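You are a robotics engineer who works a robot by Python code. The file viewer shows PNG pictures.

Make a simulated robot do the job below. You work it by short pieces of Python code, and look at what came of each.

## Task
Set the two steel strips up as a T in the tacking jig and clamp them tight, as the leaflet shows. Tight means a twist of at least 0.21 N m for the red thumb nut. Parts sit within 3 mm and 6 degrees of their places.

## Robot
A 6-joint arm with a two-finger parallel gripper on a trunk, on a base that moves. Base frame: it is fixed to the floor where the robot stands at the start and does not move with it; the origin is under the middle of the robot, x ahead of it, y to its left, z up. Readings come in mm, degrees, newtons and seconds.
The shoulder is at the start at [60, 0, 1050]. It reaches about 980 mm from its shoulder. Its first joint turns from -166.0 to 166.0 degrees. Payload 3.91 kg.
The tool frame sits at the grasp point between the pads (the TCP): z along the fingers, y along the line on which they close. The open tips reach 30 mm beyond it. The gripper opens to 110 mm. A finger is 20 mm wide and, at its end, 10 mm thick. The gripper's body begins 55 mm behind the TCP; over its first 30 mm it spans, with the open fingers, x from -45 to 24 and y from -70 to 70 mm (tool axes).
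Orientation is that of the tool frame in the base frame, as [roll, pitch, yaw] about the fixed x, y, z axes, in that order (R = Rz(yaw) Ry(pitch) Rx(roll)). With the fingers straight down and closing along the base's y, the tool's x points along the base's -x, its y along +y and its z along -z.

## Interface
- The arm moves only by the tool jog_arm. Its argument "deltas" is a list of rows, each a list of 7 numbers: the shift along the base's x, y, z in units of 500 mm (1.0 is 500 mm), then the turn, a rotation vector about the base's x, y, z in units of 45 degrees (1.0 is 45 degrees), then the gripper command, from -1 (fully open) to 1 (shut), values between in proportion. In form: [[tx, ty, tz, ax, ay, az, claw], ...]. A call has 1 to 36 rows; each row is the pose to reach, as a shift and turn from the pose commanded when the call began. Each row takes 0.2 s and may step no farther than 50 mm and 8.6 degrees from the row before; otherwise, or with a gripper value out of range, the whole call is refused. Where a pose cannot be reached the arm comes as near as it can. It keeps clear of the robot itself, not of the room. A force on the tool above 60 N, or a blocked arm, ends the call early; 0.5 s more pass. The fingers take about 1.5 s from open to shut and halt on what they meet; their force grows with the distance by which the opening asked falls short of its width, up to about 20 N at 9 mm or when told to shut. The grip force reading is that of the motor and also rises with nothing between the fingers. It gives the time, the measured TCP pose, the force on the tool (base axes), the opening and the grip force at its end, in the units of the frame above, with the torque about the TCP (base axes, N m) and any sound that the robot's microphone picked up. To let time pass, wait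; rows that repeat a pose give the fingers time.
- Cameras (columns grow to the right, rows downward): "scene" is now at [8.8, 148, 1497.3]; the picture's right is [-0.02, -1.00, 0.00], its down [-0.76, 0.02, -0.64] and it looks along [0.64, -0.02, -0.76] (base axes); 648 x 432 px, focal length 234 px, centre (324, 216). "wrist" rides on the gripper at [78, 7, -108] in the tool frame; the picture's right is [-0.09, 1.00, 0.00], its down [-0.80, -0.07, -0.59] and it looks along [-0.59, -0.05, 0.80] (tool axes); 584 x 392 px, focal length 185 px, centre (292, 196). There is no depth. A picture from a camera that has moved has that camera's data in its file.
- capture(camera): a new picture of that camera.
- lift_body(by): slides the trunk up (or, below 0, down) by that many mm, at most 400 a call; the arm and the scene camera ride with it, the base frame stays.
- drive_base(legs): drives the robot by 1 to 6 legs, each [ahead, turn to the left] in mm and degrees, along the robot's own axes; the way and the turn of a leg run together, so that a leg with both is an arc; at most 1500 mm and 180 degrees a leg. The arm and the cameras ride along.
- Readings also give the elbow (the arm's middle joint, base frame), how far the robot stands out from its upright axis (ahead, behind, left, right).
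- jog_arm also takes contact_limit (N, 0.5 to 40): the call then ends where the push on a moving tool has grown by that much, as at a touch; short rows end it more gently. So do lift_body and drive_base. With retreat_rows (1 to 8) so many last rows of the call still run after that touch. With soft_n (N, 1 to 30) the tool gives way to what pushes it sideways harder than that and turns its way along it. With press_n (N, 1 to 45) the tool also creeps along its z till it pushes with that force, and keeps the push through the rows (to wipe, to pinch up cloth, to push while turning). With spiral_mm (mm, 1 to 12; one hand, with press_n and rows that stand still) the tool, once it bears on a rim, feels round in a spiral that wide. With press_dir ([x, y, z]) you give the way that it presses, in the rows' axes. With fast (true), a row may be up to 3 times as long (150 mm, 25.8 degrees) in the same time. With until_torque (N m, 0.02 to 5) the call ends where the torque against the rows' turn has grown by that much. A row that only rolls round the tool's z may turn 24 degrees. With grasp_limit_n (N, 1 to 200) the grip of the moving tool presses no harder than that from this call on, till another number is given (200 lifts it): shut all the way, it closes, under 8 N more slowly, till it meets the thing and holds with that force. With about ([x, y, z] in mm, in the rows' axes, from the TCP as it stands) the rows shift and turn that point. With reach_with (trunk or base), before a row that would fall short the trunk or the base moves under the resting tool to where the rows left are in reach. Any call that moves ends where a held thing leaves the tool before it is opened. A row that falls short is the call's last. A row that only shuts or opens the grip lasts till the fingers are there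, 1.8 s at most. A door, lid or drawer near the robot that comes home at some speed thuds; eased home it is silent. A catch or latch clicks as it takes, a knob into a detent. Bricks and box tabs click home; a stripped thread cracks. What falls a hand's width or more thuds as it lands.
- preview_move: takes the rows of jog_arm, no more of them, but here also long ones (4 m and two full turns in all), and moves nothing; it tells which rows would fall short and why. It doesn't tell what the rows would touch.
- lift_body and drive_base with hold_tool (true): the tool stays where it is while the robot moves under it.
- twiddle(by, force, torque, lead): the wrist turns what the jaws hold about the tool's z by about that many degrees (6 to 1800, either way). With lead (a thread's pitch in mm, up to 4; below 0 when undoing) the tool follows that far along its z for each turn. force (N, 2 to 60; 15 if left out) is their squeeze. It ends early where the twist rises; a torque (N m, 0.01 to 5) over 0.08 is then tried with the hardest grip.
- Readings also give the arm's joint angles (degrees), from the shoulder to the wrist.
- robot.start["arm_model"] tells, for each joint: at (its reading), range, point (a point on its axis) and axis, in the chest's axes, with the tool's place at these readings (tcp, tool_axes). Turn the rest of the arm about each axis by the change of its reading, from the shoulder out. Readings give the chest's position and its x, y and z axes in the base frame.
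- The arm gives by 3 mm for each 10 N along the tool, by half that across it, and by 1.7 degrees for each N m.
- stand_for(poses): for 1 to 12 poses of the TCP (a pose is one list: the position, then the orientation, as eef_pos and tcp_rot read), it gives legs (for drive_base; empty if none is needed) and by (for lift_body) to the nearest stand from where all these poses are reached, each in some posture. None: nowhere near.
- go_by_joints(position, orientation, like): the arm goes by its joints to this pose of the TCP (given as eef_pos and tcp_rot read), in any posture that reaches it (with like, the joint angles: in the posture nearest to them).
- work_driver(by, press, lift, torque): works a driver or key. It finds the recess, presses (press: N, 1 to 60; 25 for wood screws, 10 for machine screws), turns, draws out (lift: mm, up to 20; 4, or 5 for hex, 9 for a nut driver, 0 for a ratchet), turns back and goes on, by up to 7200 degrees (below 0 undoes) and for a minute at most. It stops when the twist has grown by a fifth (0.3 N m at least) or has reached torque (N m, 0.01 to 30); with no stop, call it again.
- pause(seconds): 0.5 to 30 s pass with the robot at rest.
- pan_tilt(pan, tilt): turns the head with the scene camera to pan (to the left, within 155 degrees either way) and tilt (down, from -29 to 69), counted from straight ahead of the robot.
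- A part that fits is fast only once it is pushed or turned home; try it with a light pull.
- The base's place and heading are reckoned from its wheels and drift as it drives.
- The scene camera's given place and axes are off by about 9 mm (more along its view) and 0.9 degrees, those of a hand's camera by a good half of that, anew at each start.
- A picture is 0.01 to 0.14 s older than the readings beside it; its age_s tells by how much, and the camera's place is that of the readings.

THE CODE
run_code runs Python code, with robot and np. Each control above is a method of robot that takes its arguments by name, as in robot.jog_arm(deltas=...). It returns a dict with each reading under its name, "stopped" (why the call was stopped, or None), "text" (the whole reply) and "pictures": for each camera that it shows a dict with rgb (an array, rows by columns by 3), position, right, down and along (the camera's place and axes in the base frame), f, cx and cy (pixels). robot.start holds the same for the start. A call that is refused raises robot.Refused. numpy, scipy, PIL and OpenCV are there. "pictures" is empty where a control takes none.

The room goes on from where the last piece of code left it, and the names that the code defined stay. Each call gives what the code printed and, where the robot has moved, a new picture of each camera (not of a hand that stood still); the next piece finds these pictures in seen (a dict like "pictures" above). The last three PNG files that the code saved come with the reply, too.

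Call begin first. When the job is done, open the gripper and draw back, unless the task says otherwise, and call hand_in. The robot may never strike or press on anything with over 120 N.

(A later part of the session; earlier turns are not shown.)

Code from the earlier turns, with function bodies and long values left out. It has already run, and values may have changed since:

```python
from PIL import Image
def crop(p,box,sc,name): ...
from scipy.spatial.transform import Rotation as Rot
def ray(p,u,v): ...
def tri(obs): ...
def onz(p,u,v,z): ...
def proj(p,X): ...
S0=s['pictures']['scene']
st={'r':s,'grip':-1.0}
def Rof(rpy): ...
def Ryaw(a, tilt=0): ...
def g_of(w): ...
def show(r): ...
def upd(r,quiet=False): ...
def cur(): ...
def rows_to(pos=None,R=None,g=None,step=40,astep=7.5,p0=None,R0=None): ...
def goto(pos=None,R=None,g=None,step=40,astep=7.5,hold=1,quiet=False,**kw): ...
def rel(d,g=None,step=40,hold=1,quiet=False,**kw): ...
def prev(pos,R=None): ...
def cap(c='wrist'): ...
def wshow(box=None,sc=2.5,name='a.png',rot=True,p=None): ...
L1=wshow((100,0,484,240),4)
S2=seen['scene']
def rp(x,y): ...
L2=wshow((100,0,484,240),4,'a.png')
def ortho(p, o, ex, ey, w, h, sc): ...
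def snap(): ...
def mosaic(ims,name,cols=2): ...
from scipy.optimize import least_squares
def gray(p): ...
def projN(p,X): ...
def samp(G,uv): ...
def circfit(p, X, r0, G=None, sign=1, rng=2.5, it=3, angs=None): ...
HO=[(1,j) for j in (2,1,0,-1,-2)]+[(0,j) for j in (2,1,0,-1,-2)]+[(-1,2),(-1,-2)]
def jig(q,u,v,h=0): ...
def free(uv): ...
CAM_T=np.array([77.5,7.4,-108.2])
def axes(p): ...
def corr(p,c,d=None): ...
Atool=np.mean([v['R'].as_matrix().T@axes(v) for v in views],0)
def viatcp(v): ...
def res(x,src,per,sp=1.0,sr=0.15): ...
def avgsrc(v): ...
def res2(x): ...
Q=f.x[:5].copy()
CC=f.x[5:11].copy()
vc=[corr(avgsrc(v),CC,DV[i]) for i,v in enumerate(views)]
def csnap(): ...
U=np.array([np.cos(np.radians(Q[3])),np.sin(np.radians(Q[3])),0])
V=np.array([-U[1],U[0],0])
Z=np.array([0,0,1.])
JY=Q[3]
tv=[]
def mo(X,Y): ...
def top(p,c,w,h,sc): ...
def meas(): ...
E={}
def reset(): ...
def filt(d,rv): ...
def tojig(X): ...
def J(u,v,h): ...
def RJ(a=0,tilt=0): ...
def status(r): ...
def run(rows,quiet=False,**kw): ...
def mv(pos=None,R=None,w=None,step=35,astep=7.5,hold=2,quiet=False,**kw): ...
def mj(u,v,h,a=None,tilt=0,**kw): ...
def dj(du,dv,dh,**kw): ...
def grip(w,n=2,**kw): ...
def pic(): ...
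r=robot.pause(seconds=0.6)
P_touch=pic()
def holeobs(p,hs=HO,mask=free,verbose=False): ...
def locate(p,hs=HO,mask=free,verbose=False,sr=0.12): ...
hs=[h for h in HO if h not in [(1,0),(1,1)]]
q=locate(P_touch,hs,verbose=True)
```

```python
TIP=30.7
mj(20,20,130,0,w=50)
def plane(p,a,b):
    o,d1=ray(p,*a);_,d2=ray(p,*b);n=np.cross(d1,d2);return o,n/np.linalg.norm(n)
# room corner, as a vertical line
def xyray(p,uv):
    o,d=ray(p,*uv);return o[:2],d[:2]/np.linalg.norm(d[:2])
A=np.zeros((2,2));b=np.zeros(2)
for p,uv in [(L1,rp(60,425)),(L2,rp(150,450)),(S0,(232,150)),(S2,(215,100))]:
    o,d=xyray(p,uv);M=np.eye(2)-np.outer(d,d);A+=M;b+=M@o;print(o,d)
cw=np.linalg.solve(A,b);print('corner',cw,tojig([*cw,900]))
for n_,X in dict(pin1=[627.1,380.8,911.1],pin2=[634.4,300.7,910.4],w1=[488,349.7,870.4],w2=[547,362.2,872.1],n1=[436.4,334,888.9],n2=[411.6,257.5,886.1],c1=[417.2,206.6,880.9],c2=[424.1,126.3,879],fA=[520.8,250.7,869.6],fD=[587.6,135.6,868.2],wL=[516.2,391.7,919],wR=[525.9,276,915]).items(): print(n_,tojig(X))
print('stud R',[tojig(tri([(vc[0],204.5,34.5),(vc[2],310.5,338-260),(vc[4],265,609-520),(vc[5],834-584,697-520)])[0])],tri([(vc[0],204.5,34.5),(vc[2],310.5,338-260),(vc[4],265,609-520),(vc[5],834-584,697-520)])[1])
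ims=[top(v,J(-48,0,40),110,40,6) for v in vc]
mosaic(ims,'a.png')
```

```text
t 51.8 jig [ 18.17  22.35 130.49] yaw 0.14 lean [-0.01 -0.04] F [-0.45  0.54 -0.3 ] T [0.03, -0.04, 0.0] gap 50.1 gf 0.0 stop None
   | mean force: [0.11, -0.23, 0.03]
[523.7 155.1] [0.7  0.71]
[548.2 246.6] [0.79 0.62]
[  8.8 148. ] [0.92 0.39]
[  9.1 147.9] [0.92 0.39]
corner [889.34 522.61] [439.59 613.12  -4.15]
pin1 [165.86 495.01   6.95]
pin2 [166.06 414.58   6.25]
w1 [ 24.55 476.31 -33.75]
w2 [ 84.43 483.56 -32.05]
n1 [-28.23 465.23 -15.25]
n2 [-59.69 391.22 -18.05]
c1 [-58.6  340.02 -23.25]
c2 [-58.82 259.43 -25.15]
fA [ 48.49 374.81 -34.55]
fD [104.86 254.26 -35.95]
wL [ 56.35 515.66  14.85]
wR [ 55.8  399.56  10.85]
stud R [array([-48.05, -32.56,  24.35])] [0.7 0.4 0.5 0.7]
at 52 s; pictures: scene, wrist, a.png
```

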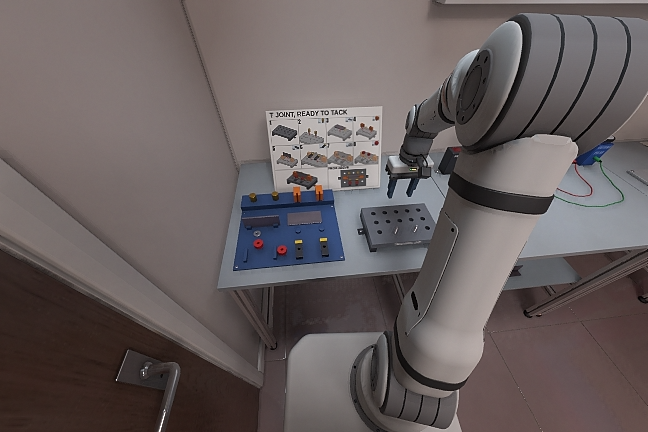

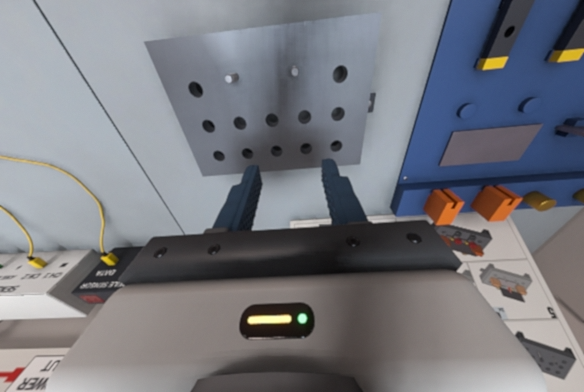

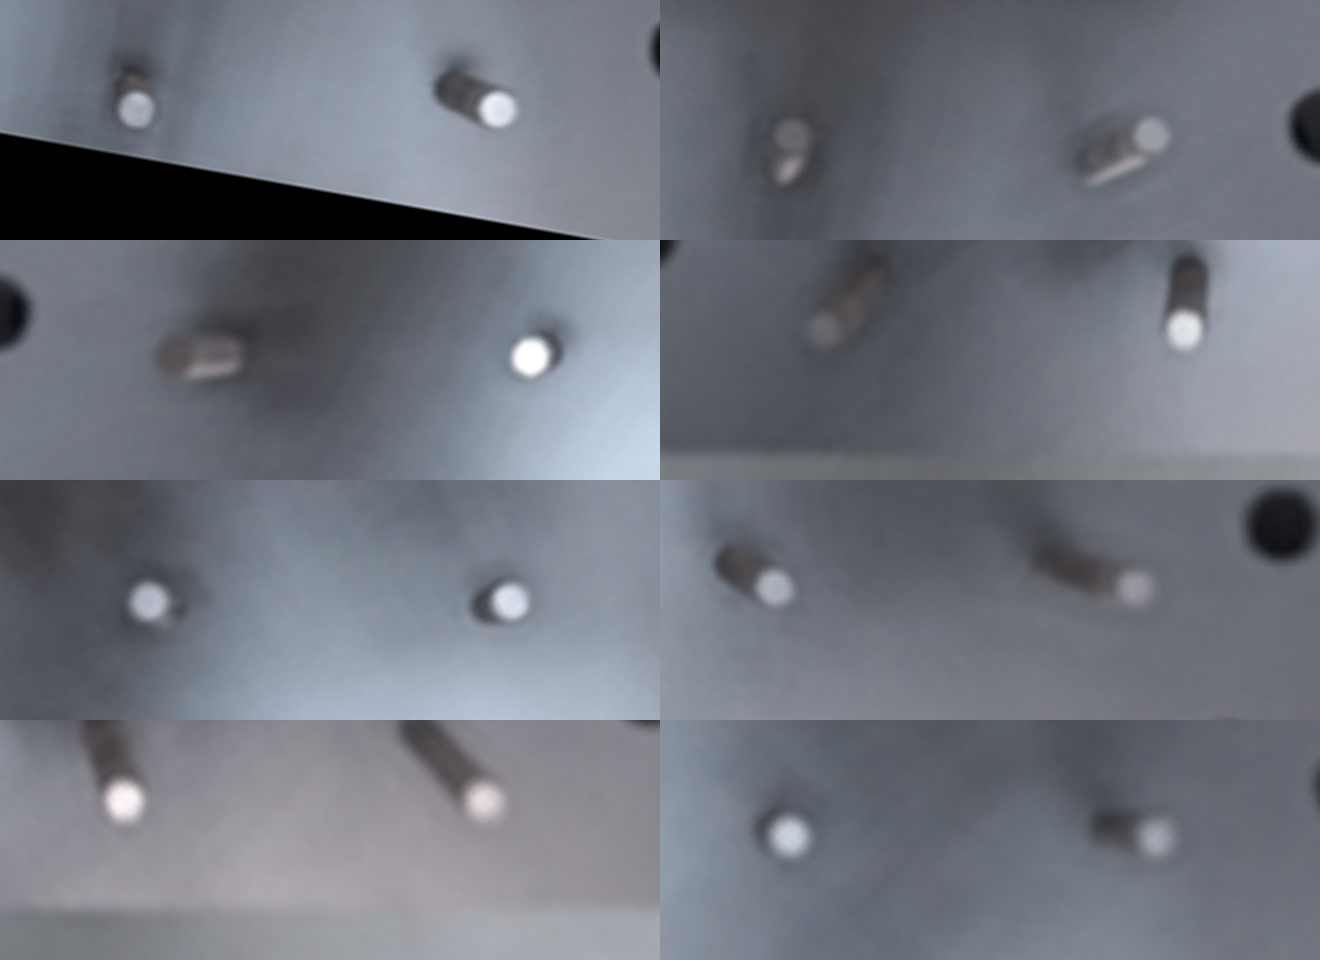

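```python
q=locate(pic())
def op(p,c,w,h,sc,x,y):
    X=np.array(c)+(-V)*(x/sc-w/2)+U*(h/2-y/sc);return (p,*proj(p,X))
Ls=[(136,110),(792,134),(173,357),(824,331),(149,602),(774,587),(124,801),(790,836)]
Rs=[(498,109),(1151,135),(530,356),(1185,330),(510,601),(1135,588),(484,801),(1157,837)]
for S in (Ls,Rs):
    X,e=tri([op(vc[i],J(-48,0,40),110,40,6,x%660,y%240) for i,(x,y) in enumerate(S)]);print(tojig(X),e)
mj(140,415,110,0,w=60)
A1=pic()
mj(166,415,65,0)
A2=pic()
wshow((150,40,430,240),5,'a.png',p=A2)
```

```text
locate n 12 shift [ 0.3   0.01 -0.41 -0.04  0.04 -0.04] rms 0.06 tcp jig [ 18.39  22.23 130.03]
[-47.96  31.98  27.75] [0.1 0.3 0.5 0.3 0.  0.1 0.1 0.1]
[-47.9  -31.97  27.95] [0.1 0.  0.2 0.1 0.1 0.1 0.2 0.1]
t 54.8 jig [140.84 413.91 109.77] yaw 0.00 lean [-0.04  0.09] F [-0.83  0.78 -1.2 ] T [0.01, 0.0, 0.03] gap 60.2 gf 0.1 stop None
   | mean force: [0.07, 0.23, 0.25]
t 55.8 jig [166.36 415.02  64.44] yaw 0.00 lean [-0.03  0.06] F [ 0.16 -0.52 -0.3 ] T [0.01, -0.01, 0.03] gap 60.2 gf 0.1 stop None
   | mean force: [0.19, 0.09, -0.27]
at 56 s; pictures: scene, wrist, a.png
```

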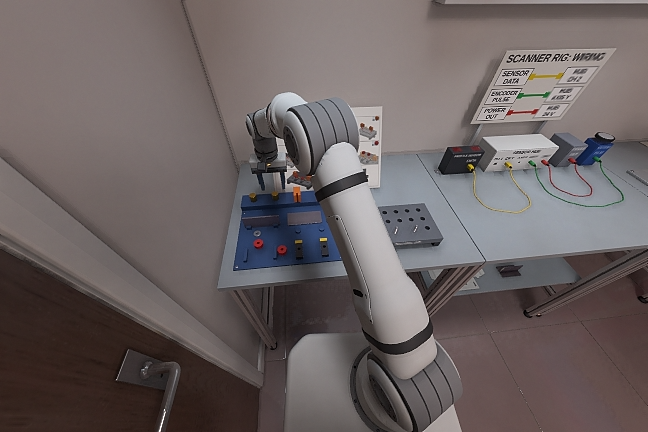

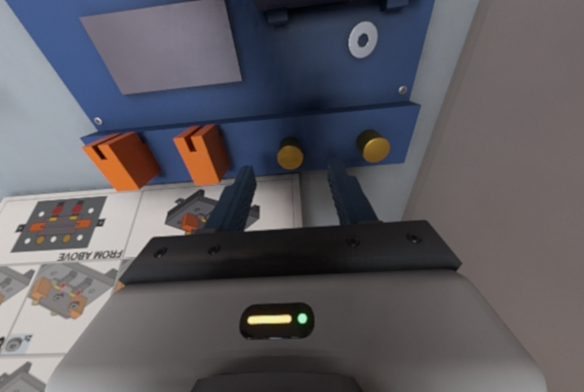

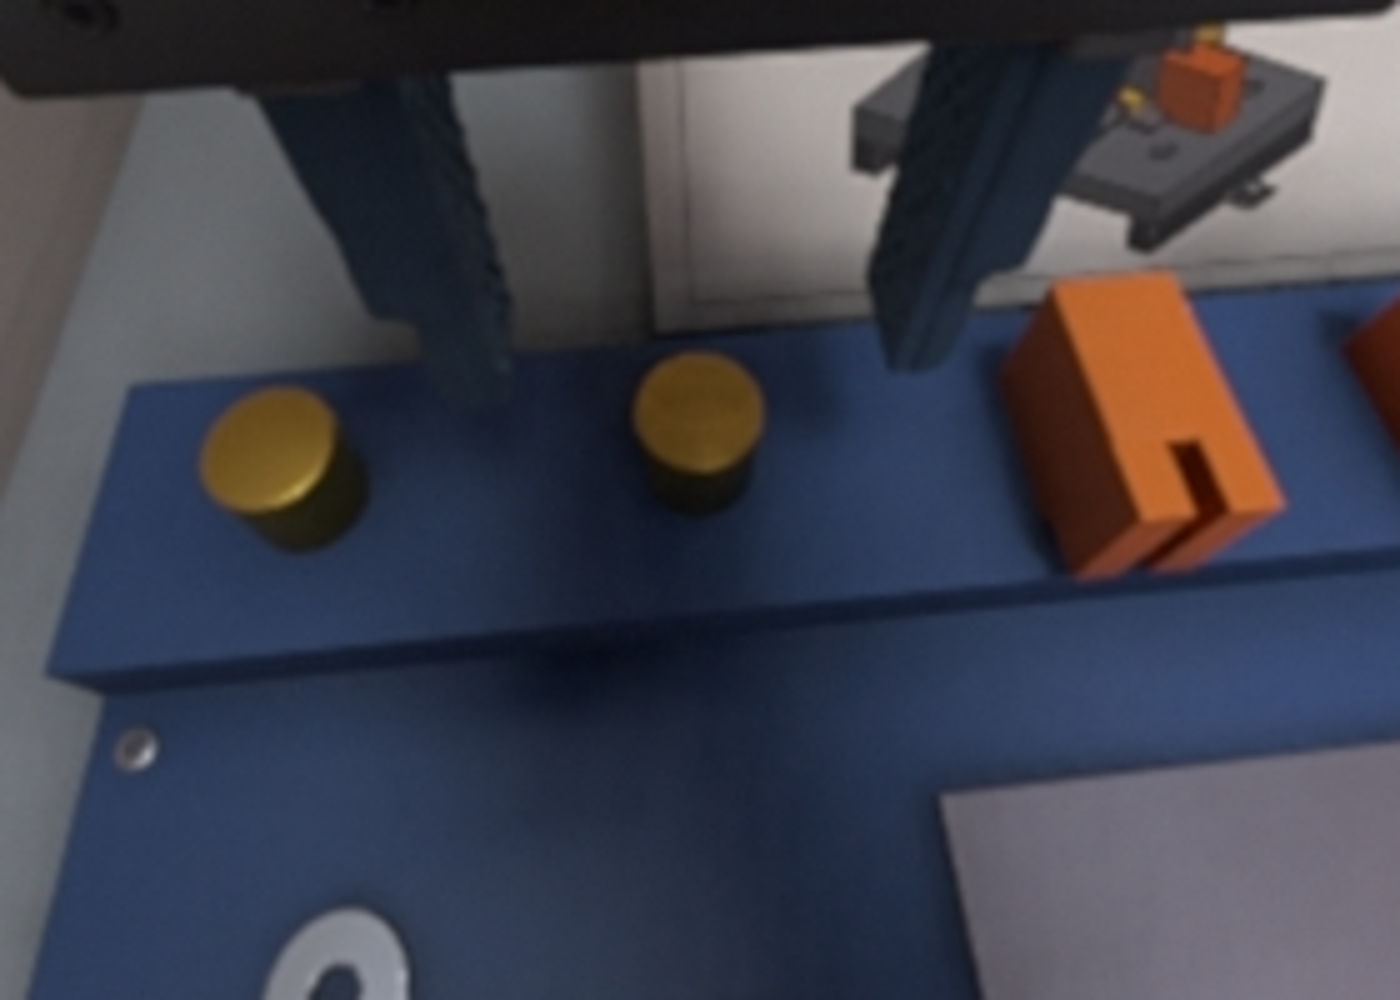

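```python
def chan(p,k):
    a=np.asarray(p['rgb']).astype(float)
    return {'y':a[...,0]-a[...,2],'r':a[...,0]-a[...,1],'g':a.mean(2),'R':a[...,0]}[k]
for v0 in (415,495):
    ob=[]
    for p in [A1,A2,tv[3],tv[4]]:
        X,rr,e=circfit(p,J(166,v0,6),12,G=chan(p,'y'),sign=-1,rng=3)
        print(tojig(X),round(rr,2),round(e,2));ob.append((p,*proj(p,X)))
    X,e=tri(ob);print('->',tojig(X),e)
def wp(p,box,sc,x,y): return (p,box[2]-x/sc,box[3]-y/sc)
box=(150,40,430,240)
mosaic([top(p,J(166,330,-18),260,100,6) for p in (A2,tv[4],tv[3])],'a.png',1)
```

```text
[166.67 414.66   6.  ] 12.38 0.15
[166.15 414.44   6.  ] 12.41 0.13
[167.11 414.08   6.  ] 12.25 0.21
[166.25 415.38   6.  ] 12.08 0.32
-> [165.65 414.52   7.85] [0.3 0.3 0.6 0.3]
[166.59 495.29   6.  ] 12.28 0.19
[165.95 495.66   6.  ] 12.24 0.15
[167.28 494.66   6.  ] 12.4 0.18
[166.61 496.46   6.  ] 12.27 0.37
-> [165.17 494.07   8.95] [0.1 0.6 0.7 0.2]
at 56 s; pictures: a.png
```

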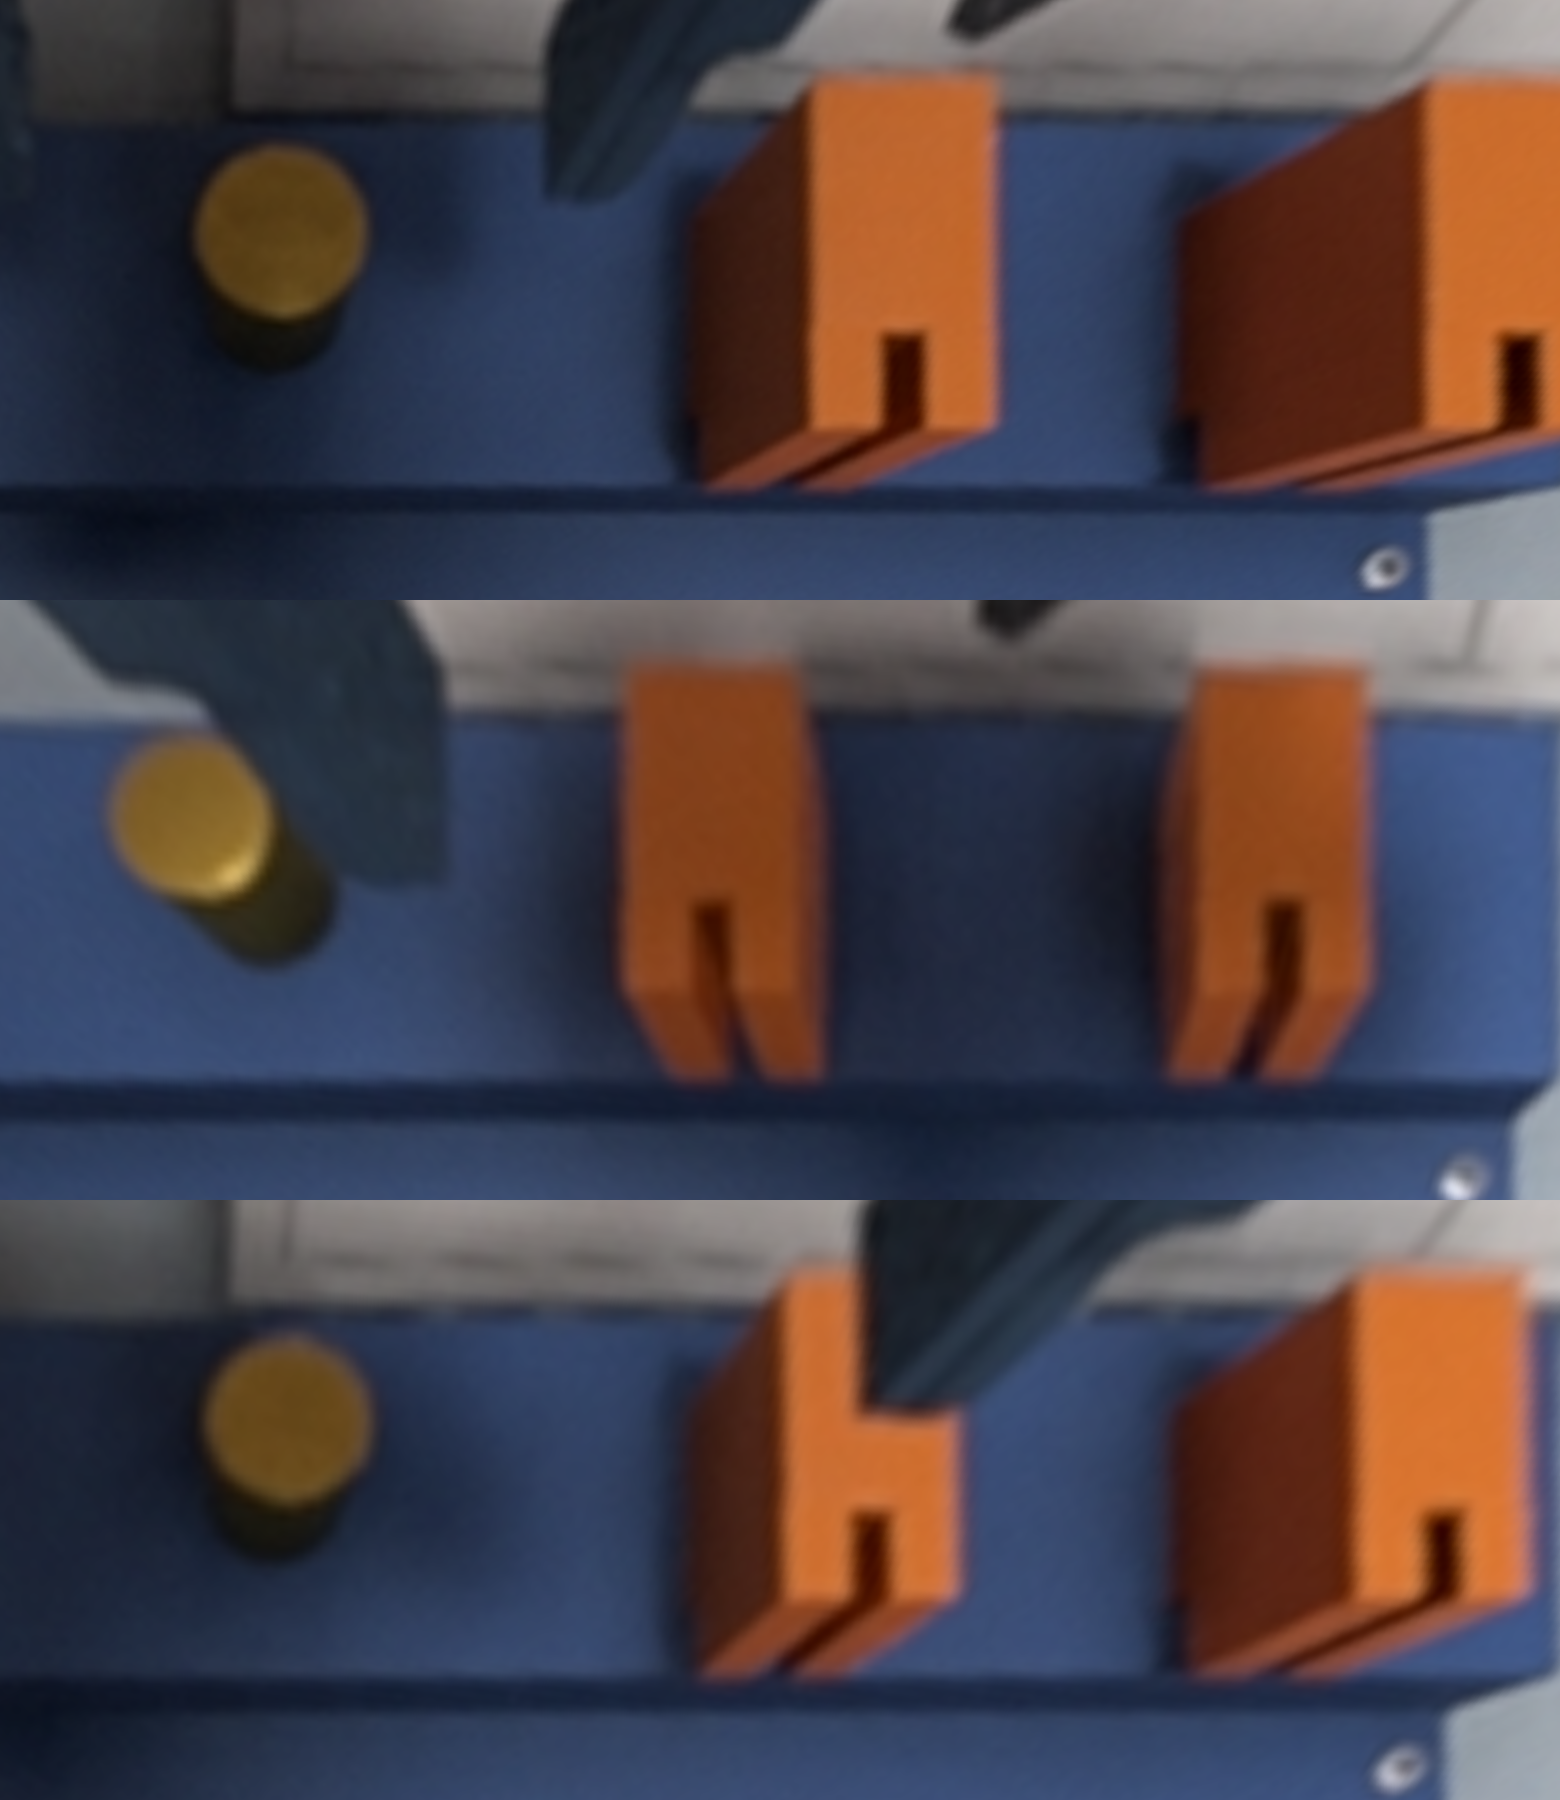

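```python
mj(165.7,414.5,40,0,w=46)
mj(165.7,414.5,19,0,step=8,contact_limit=5)
p=pic();X,rr,e=circfit(p,J(166,414.5,8),12,G=chan(p,'y'),sign=-1,rng=3);print('pin',tojig(X),rr,e,'rel',tojig(X)-tojig(E['p']))
wshow((200,80,390,240),5,'a.png',p=p);
```

```text
t 56.6 jig [165.9  414.29  39.8 ] yaw -0.01 lean [-0.02  0.05] F [-0.13 -0.39  0.2 ] T [0.05, 0.03, -0.03] gap 46.0 gf 0.1 stop None
   | mean force: [0.12, -0.18, -0.16]
t 58.0 jig [165.75 414.47  18.95] yaw 0.01 lean [-0.03  0.04] F [ 1.51  0.07 -0.4 ] T [-0.01, -0.02, 0.02] gap 46.0 gf 0.0 stop None
   | mean force: [0.21, 0.14, 0.08]
pin [166.08 414.83   8.  ] 12.100334035214312 0.09154666133276591 rel [  0.33   0.36 -10.95]
at 58 s; pictures: scene, wrist, a.png
```

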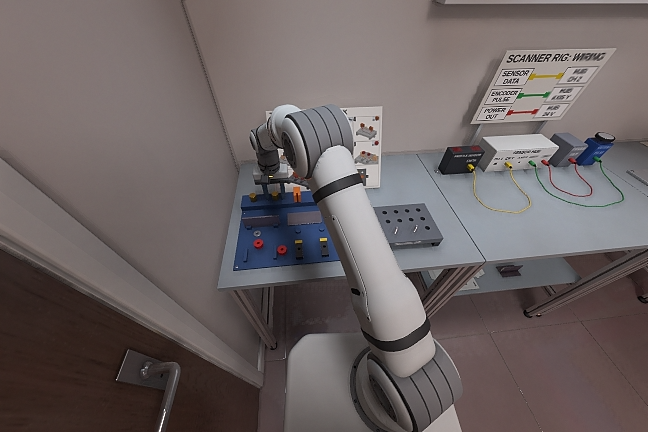

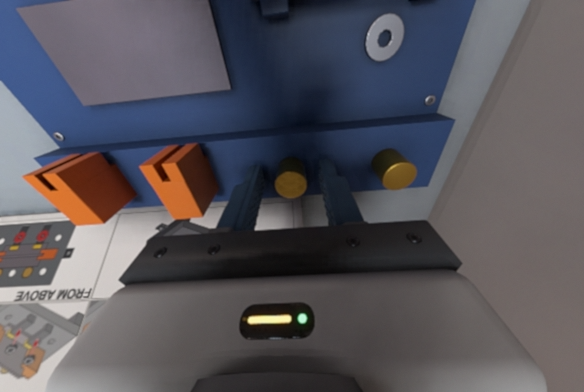

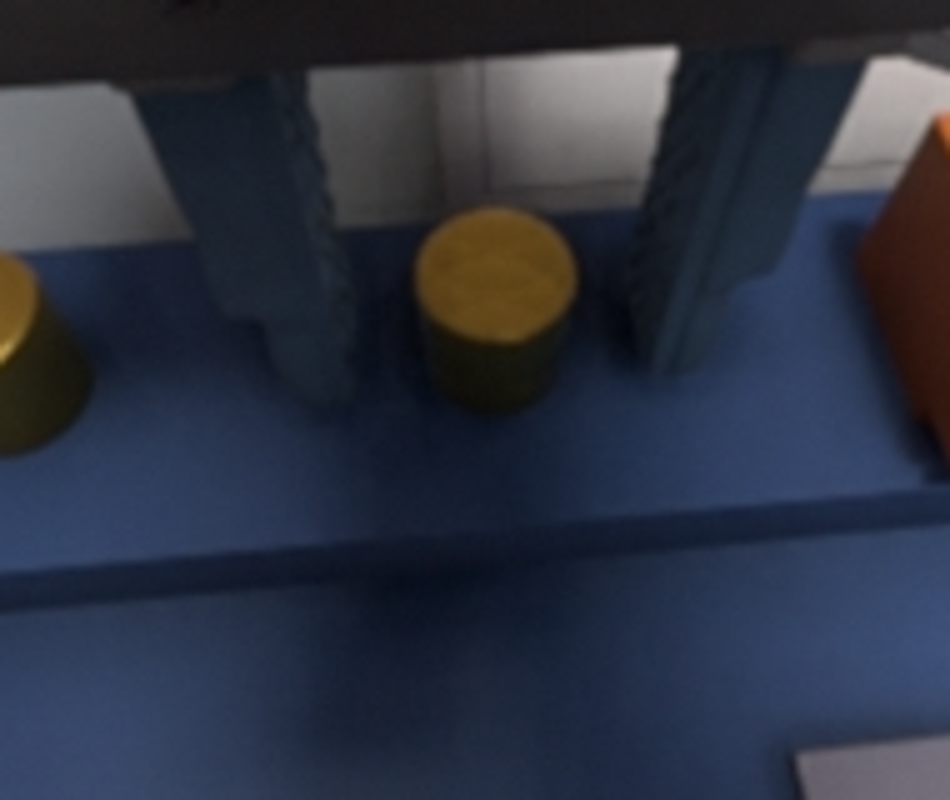

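```python
dj(0.3,0.3,0,quiet=True)
grip(0,3)
dj(0,0,12,step=3,contact_limit=10)
dj(0,0,20,step=4,contact_limit=10)
B1=pic()
wshow((200,80,390,240),5,'a.png',p=B1);
```

```text
t 60.1 jig [166.15 414.65  18.99] yaw 0.02 lean [-0.06  0.1 ] F [ 0.85 -0.58  0.5 ] T [-0.01, 0.0, 0.01] gap 23.1 gf 20.0 stop None
   | mean force: [-0.07, 0.08, 0.01]
t 61.5 jig [166.64 414.47  31.11] yaw 0.02 lean [-0.07  0.13] F [ 0.35  0.57 -0.4 ] T [-0.04, 0.01, -0.03] gap 23.1 gf 20.1 stop None
   | mean force: [-0.37, 0.03, -1.47]
t 63.1 jig [166.72 414.34  50.94] yaw 0.02 lean [-0.08  0.15] F [ 0.16 -0.42 -1.8 ] T [-0.01, 0.03, 0.01] gap 23.1 gf 20.2 stop None
   | mean force: [0.23, 0.2, -0.84]
at 63 s; pictures: scene, wrist, a.png
```

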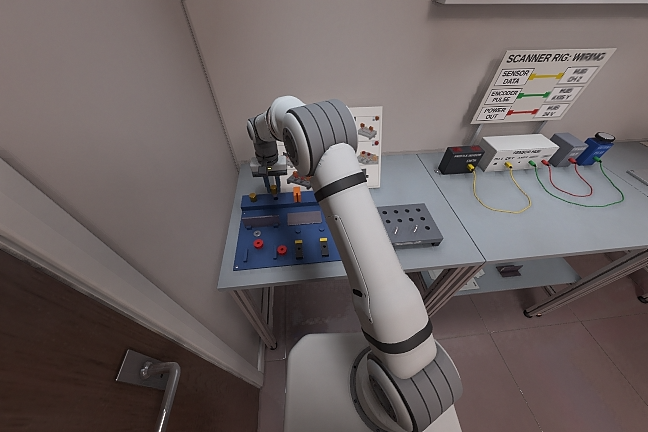

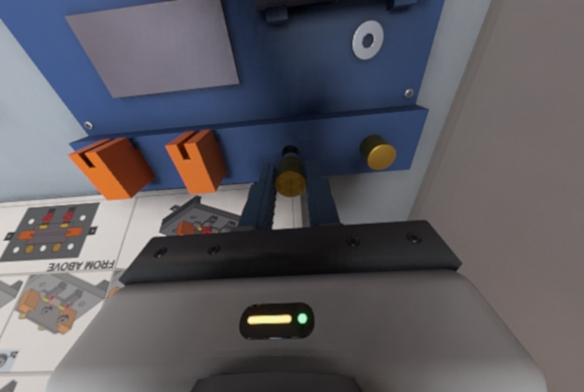

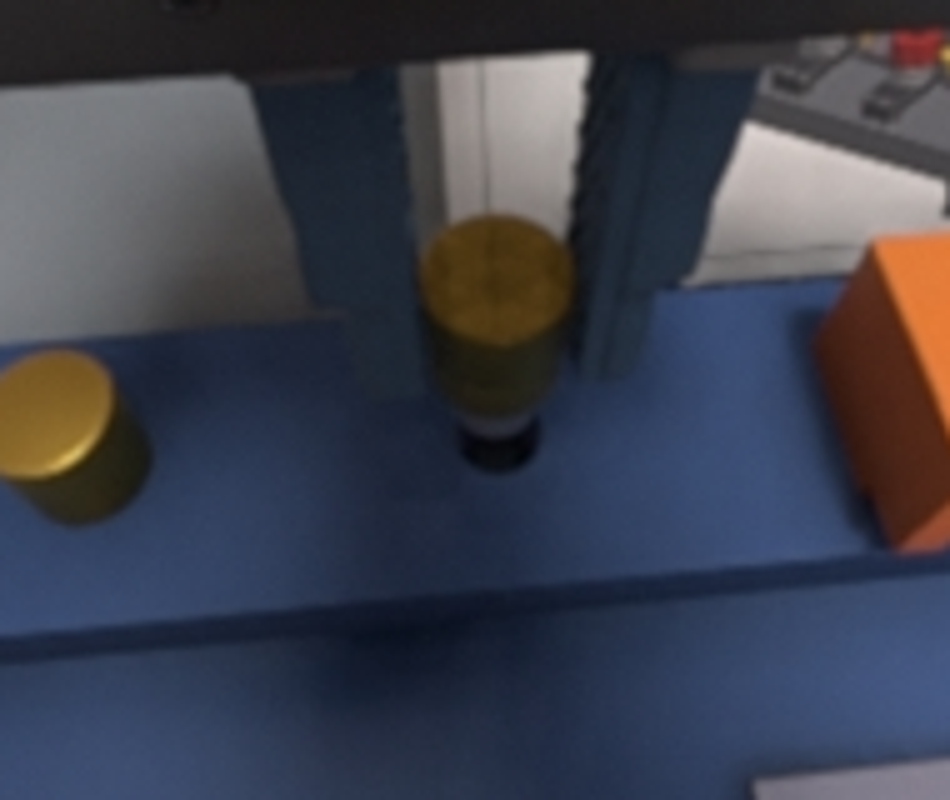

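```python
def inhand_pin(p,dz=-11):
    X,rr,e=circfit(p,p['tcp']+dz*Z,12,G=chan(p,'y'),sign=-1,rng=2.5);d=X-p['tcp'];print('pin in hand',np.array([d@U,d@V]),round(rr,2),round(e,2));return X-p['tcp']
inhand_pin(B1)
mj(166,414.5,130,quiet=True)
mj(40,-40,130,quiet=True)
mj(40,-40,68)
q=locate(pic(),[h for h in HO if h not in [(1,-1),(1,0),(1,-2)]],verbose=True)
inhand_pin(q)
wshow((200,80,390,240),5,'a.png',p=q);
```

```text
pin in hand [-0.39  0.38] 11.71 0.2
t 68.7 jig [ 40.13 -39.82  68.37] yaw 0.03 lean [-0.07  0.07] F [-0.64 -0.45 -1.3 ] T [0.0, -0.03, 0.02] gap 23.1 gf 20.5 stop None
   | mean force: [0.29, -0.02, -2.23]
(1, 2) [38.88 78.28  0.  ] 7.66 0.11
(1, 1) [38.83 38.48  0.  ] 7.62 0.12
(0, 2) [-0.91 78.39  0.  ] 7.71 0.13
(0, 1) [-0.95 38.52  0.  ] 7.67 0.1
(0, 0) [-1.04 -1.39  0.  ] 7.81 0.05
(0, -1) [ -1.03 -41.04   0.  ] 7.8 0.1
(0, -2) [ -1.16 -80.55   0.  ] 7.74 0.06
(-1, 2) [-40.74  78.42   0.  ] 7.81 0.09
(-1, -2) [-40.76 -80.6    0.  ] 7.77 0.09
locate n 9 shift [ 0.48  1.63  1.23 -0.17 -0.07  0.03] rms 0.058 tcp jig [ 40.85 -38.53  69.7 ]
pin in hand [-0.74  0.12] 11.67 0.25
at 69 s; pictures: scene, wrist, a.png
```

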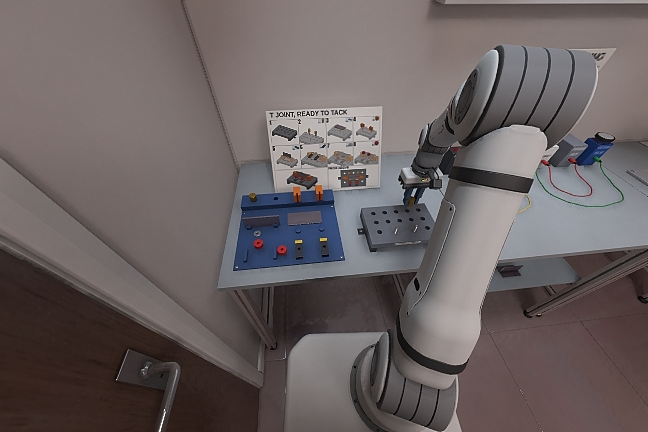

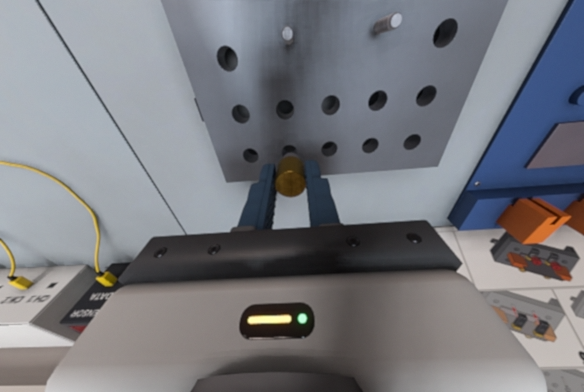

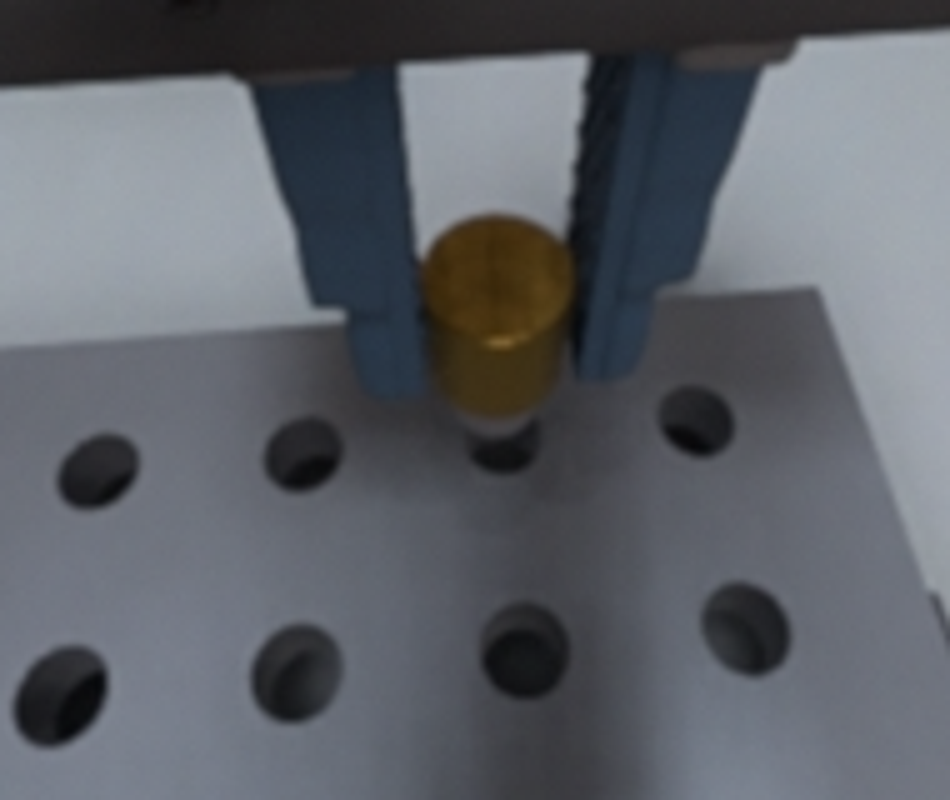

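```python
def adopt(q): E['p']=q['tcp'].copy();E['R']=q['R'];E['n']=8
def filt(d,rv):
    pp=E['p']+d;Rp=Rot.from_rotvec(rv,degrees=True)*E['R']
    pm,Rm,E['pic']=meas()
    cap_n=9 if np.linalg.norm(d)<30 and np.linalg.norm(rv)<3 else 3
    E['n']=min(E['n']+1,cap_n);k=1/E['n']
    E['inn']=pm-pp
    if np.linalg.norm(pm-pp)>3.0: k=1;E['n']=1
    E['p']=pp+k*(pm-pp);dr=(Rm*Rp.inv()).as_rotvec()
    kr=1 if np.degrees(np.linalg.norm(dr))>0.8 else k
    E['R']=Rot.from_rotvec(kr*dr)*Rp
adopt(q)
hs=[h for h in HO if h not in [(1,-1),(1,0),(1,-2)]]
mj(40.3,-40,60,0)
print(E['inn'])
q=locate(pic(),hs);adopt(q)
mj(40.3,-40,35,step=2,contact_limit=4,hold=0)
q=locate(pic(),hs)
wshow((200,80,390,240),5,'a.png',p=q);
```

```text
t 69.4 jig [ 40.29 -39.94  60.06] yaw 0.01 lean [-0.   -0.01] F [-0.06 -0.7  -1.7 ] T [0.02, 0.02, 0.02] gap 23.1 gf 20.1 stop None
   | mean force: [0.21, -0.49, -1.58]
[-0.11  0.54  0.58]
locate n 8 shift [-0.3   0.3  -0.58 -0.13 -0.03  0.05] rms 0.052 tcp jig [ 40.06 -39.79  59.53]
t 70.9 jig [ 40.38 -41.06  53.81] yaw 0.06 lean [ 0.01 -0.04] F [-0.34 -0.47 -1.3 ] T [0.02, 0.02, 0.03] gap 23.1 gf 20.6 stop stopped in row 5: the force on the tool changed by as much as was asked; the commanded pose now lies on the row's line, as far along as the tool got
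   | stopped in row 5: the force on the tool changed by as much as was asked; the commanded pose now lies on the row's line, as far along as the tool got
locate n 7 shift [-0.54  0.17 -0.54 -0.08 -0.   -0.01] rms 0.039 tcp jig [ 39.85 -41.01  53.27]
at 71 s; pictures: scene, wrist, a.png
```

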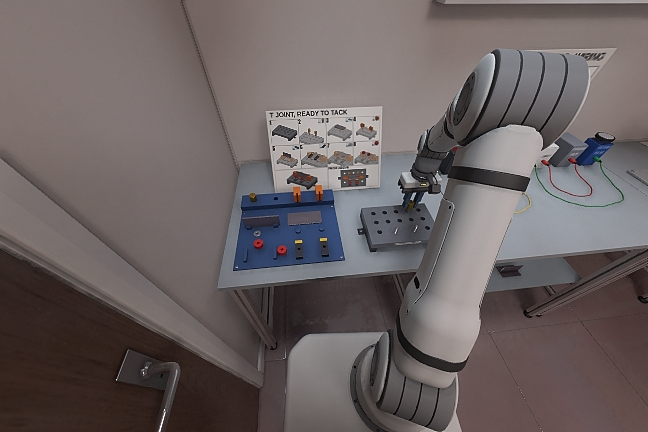

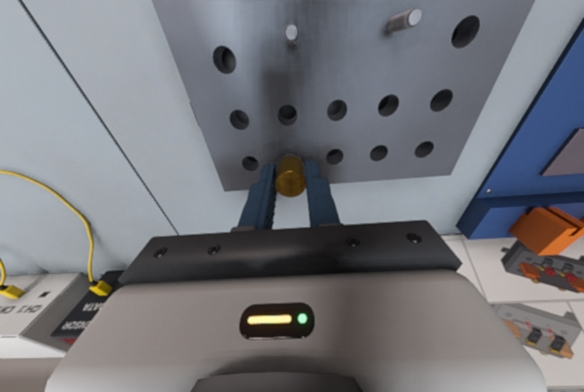

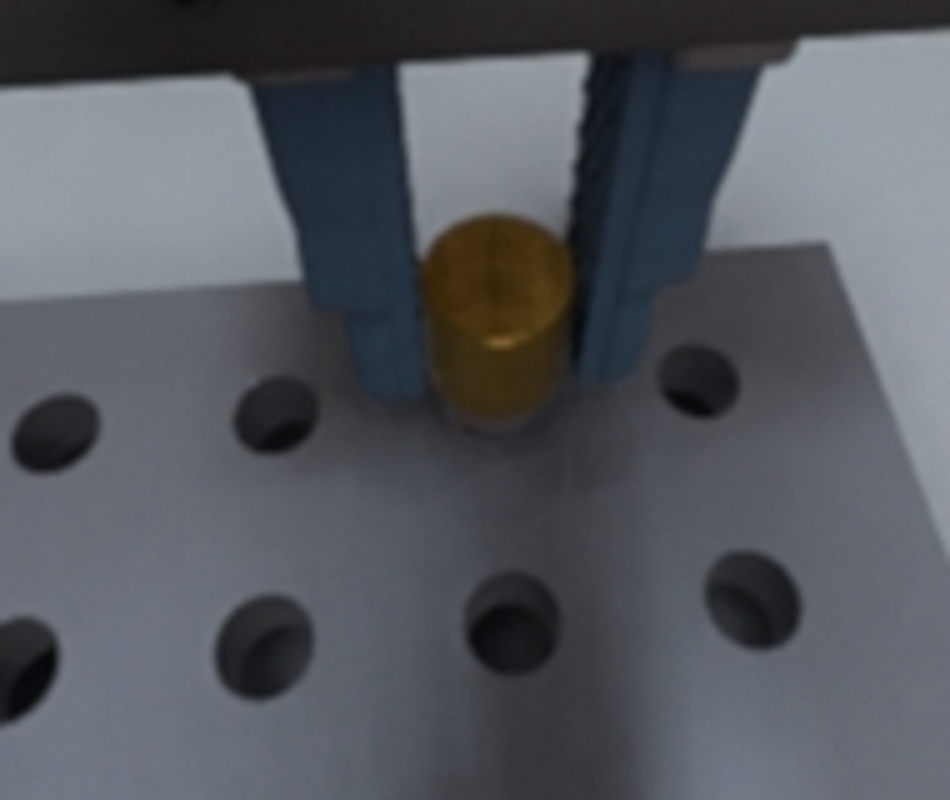

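```python
adopt(q)
mj(40.3,-40,58,0,hold=1)
q=locate(pic(),hs)
def wait(t=0.6,quiet=True):
    r=robot.pause(seconds=t);st['r']=r;filt(np.zeros(3),np.zeros(3))
    if not quiet: status(r)
    return r
for i in range(3):
    wait(0.7);q=locate(pic(),hs)
```

```text
t 71.5 jig [ 40.21 -40.06  58.02] yaw 0.01 lean [ 0.   -0.01] F [ 0.57 -0.35 -1.7 ] T [-0.01, 0.0, -0.01] gap 23.1 gf 20.7 stop None
locate n 8 shift [-0.92  0.16 -0.08 -0.09 -0.02  0.06] rms 0.043 tcp jig [ 39.34 -39.91  57.98]
locate n 8 shift [-0.94  0.24  0.03 -0.09 -0.02  0.04] rms 0.046 tcp jig [ 39.26 -39.92  58.11]
locate n 8 shift [-0.89  0.26  0.02 -0.08 -0.02  0.03] rms 0.039 tcp jig [ 39.24 -39.94  58.13]
locate n 8 shift [-0.85  0.37  0.02 -0.09 -0.03  0.02] rms 0.045 tcp jig [ 39.23 -39.91  58.15]
at 74 s; pictures: scene, wrist
```

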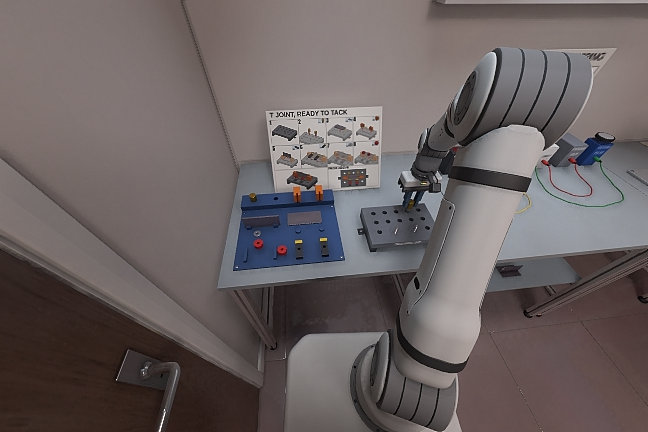

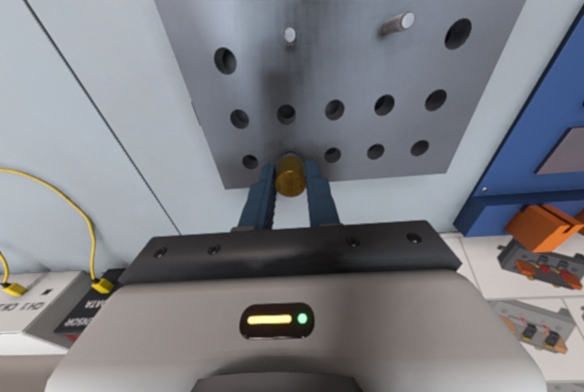

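```python
import io,contextlib
def qloc(hs=HO,mask=free):
    with contextlib.redirect_stdout(io.StringIO()): q=locate(pic(),hs,mask)
    return q
q=qloc(hs);last=tojig(q['tcp']);tot=np.zeros(3);p00=last.copy()
for d in [(0,0,6),(0,0,-3),(0,0,-3),(1,0,0),(1,0,0),(-1,0,0),(-1,0,0),(0,1,0),(0,1,0),(0,-1,0),(0,-1,0),(0,0,10),(0,0,-10)]:
    w=np.array(d[0]*U+d[1]*V+d[2]*Z)/500
    run([[*w,0,0,0,1]]*2,quiet=True)
    q=qloc(hs);now=tojig(q['tcp']);tot+=d
    print(d,'moved',now-last,'cum err',now-p00-tot,'readings-vision',tojig(meas()[0])-now);last=now
adopt(q)
```

```text
(0, 0, 6) moved [0.93 0.75 5.57] cum err [ 0.93  0.75 -0.43] readings-vision [-0.27 -0.65 -0.49]
(0, 0, -3) moved [ 0.06  0.06 -4.01] cum err [ 0.99  0.81 -1.44] readings-vision [ 0.1 -0.8 -0.5]
(0, 0, -3) moved [-0.14 -1.01 -2.46] cum err [ 0.85 -0.2  -0.9 ] readings-vision [ 0.24 -1.46  0.71]
(1, 0, 0) moved [0.01 0.06 0.12] cum err [-0.14 -0.13 -0.78] readings-vision [ 0.16 -1.38  0.8 ]
(1, 0, 0) moved [ 1.42 -0.21  0.41] cum err [ 0.28 -0.34 -0.37] readings-vision [ 0.34 -0.13  0.24]
(-1, 0, 0) moved [-0.25  0.05 -0.05] cum err [ 1.03 -0.29 -0.42] readings-vision [ 0.4  -0.11  0.19]
(-1, 0, 0) moved [-1.04  0.18  0.31] cum err [ 0.98 -0.11 -0.11] readings-vision [-0.44 -0.68 -0.65]
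(0, 1, 0) moved [0.09 0.89 0.3 ] cum err [ 1.07 -0.22  0.19] readings-vision [-0.47 -0.94  0.05]
(0, 1, 0) moved [ 0.19  1.   -0.65] cum err [ 1.27 -0.22 -0.46] readings-vision [-0.28 -0.58 -0.03]
(0, -1, 0) moved [ 0.05 -0.   -0.09] cum err [ 1.32  0.78 -0.55] readings-vision [-0.44 -0.61 -0.04]
(0, -1, 0) moved [-0.69 -2.   -0.39] cum err [ 0.63 -0.22 -0.93] readings-vision [-0.9  -0.42  0.54]
(0, 0, 10) moved [ 0.57 -0.24 10.22] cum err [ 1.2  -0.46 -0.71] readings-vision [-0.21 -0.71  0.09]
(0, 0, -10) moved [  0.17  -0.08 -10.42] cum err [ 1.37 -0.54 -1.13] readings-vision [ 0.58 -0.75 -0.93]
at 81 s; pictures: scene, wrist
```

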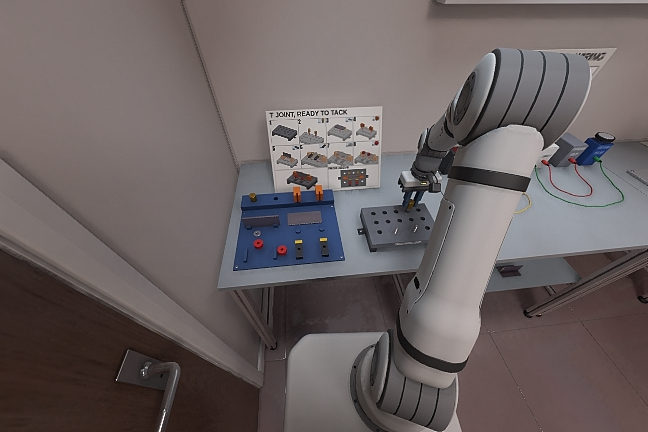

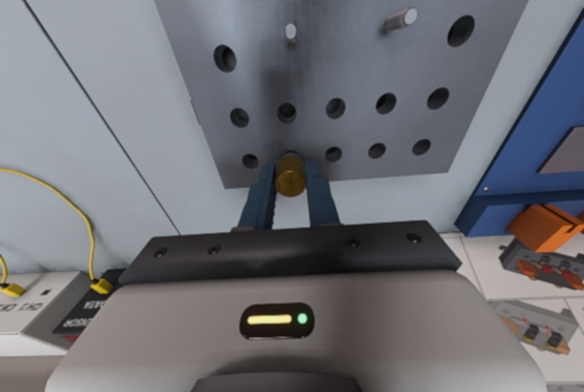

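```python
mj(40.3,-40,54.5,0)
def press(n,spiral=None,rows=3,**kw):
    if spiral: kw['spiral_mm']=spiral
    return run([[0,0,0,0,0,0,st['grip']]]*rows,press_n=n,**kw)
r=press(8,2.5)
q=locate(pic(),hs)
wshow((200,80,390,240),5,'a.png',p=q);
```

```text
t 81.6 jig [ 40.22 -39.99  54.67] yaw 0.00 lean [-0.    0.05] F [-0.82 -0.23 -0.5 ] T [-0.03, 0.05, 0.0] gap 23.1 gf 19.6 stop None
   | mean force: [0.34, 0.27, -1.33]
t 100.3 jig [ 40.56 -41.38  34.99] yaw 0.16 lean [0.58 0.9 ] F [-1.02 -0.21  7.6 ] T [-0.1, 0.0, -0.04] gap 23.1 gf 20.2 stop None
   | mean force: [-0.22, -0.89, 5.32]
   | the tool went since the first touch: [-0.2, -1.0, -0.2]
locate n 7 shift [-0.33  0.51  0.92 -0.11  0.01 -0.03] rms 0.051 tcp jig [ 40.24 -41.08  35.9 ]
at 100 s; pictures: scene, wrist, a.png
```

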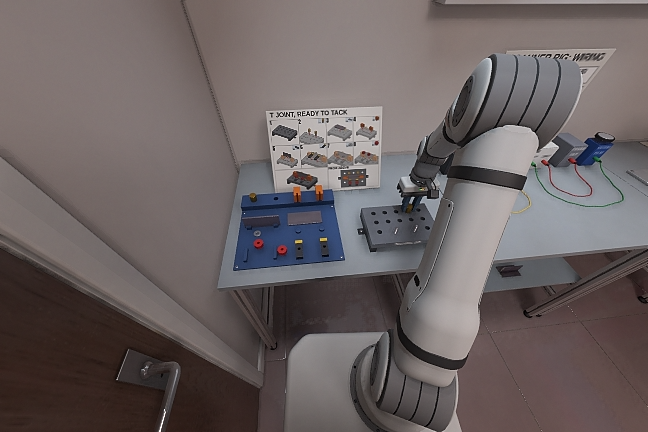

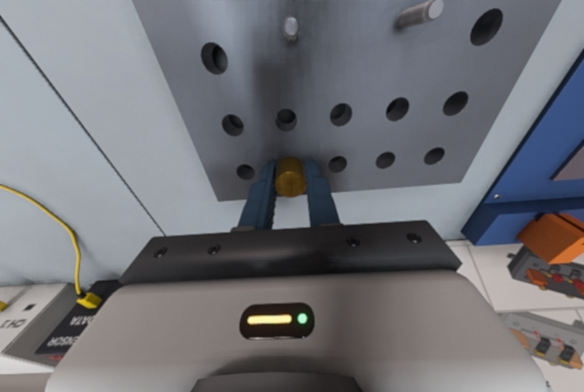

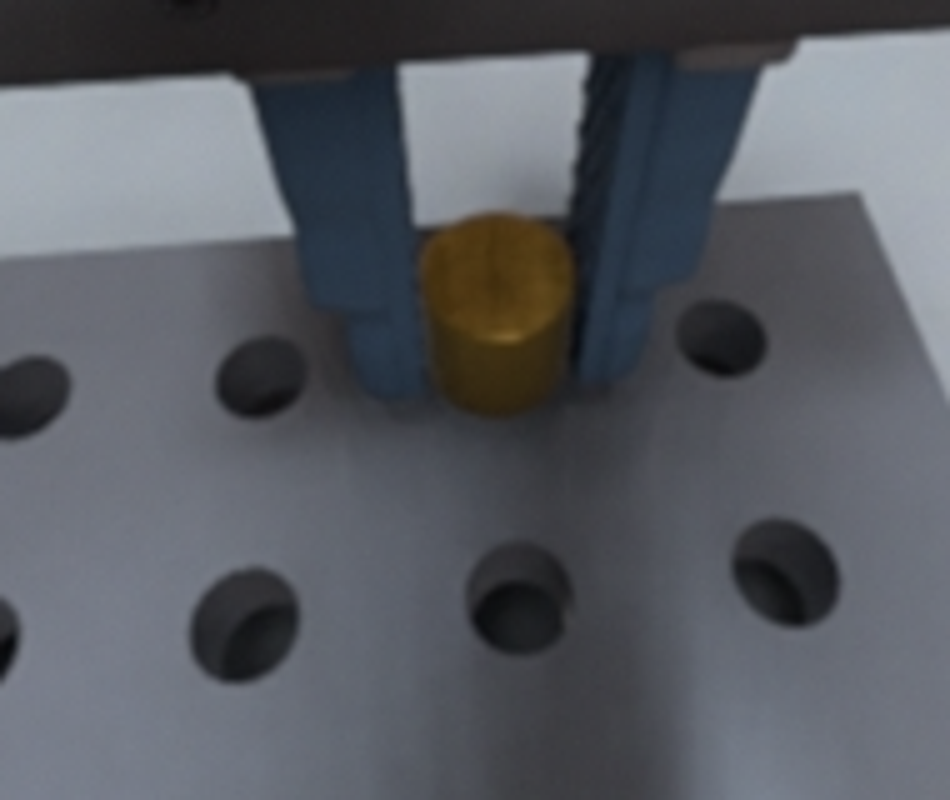

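```python
adopt(q)
dj(0,0,1.0,quiet=True)
grip(44,2)
mj(40,-40,130,0,step=20)
q=locate(pic(),hs)
X,rr,e=circfit(q,J(40,-40,24.5),12,G=chan(q,'y'),sign=-1,rng=2.5);print('pin',tojig(X),rr,e)
mj(165.7,494.5,130,0,quiet=True)
mj(165.7,494.5,45,0)
p=pic();X,rr,e=circfit(p,J(166,494.5,8),12,G=chan(p,'y'),sign=-1,rng=3);print('pin',tojig(X),rr,e,'rel',tojig(X)-tojig(E['p']))
```

```text
t 102.4 jig [ 40.38 -41.26  36.66] yaw 1.03 lean [0.62 0.67] F [-0.16 -0.69 -0.2 ] T [0.01, 0.01, 0.01] gap 44.3 gf 0.0 stop None
   | mean force: [0.0, -0.24, -0.14]
t 103.9 jig [ 40.   -40.21 129.18] yaw 0.01 lean [0.02 0.06] F [-0.13 -0.29  1.  ] T [0.01, 0.0, 0.02] gap 44.3 gf 0.1 stop None
   | mean force: [-0.06, -0.21, 0.93]
locate n 9 shift [ 0.14  0.11 -1.88 -0.09 -0.01  0.01] rms 0.069 tcp jig [ 40.16 -40.26 127.32]
pin [ 40.33 -40.38  24.5 ] 12.00212595481472 0.1927183204863023
t 108.8 jig [167.8  492.48  43.35] yaw 0.03 lean [-0.06  0.16] F [-0.28  0.23 -0.4 ] T [0.0, -0.01, 0.01] gap 44.3 gf 0.1 stop None
   | mean force: [-0.03, 0.22, -0.47]
pin [166.84 493.91   8.  ] 12.12330672721115 0.14162854260133798 rel [ -0.96   1.43 -35.35]
at 109 s; pictures: scene, wrist
```

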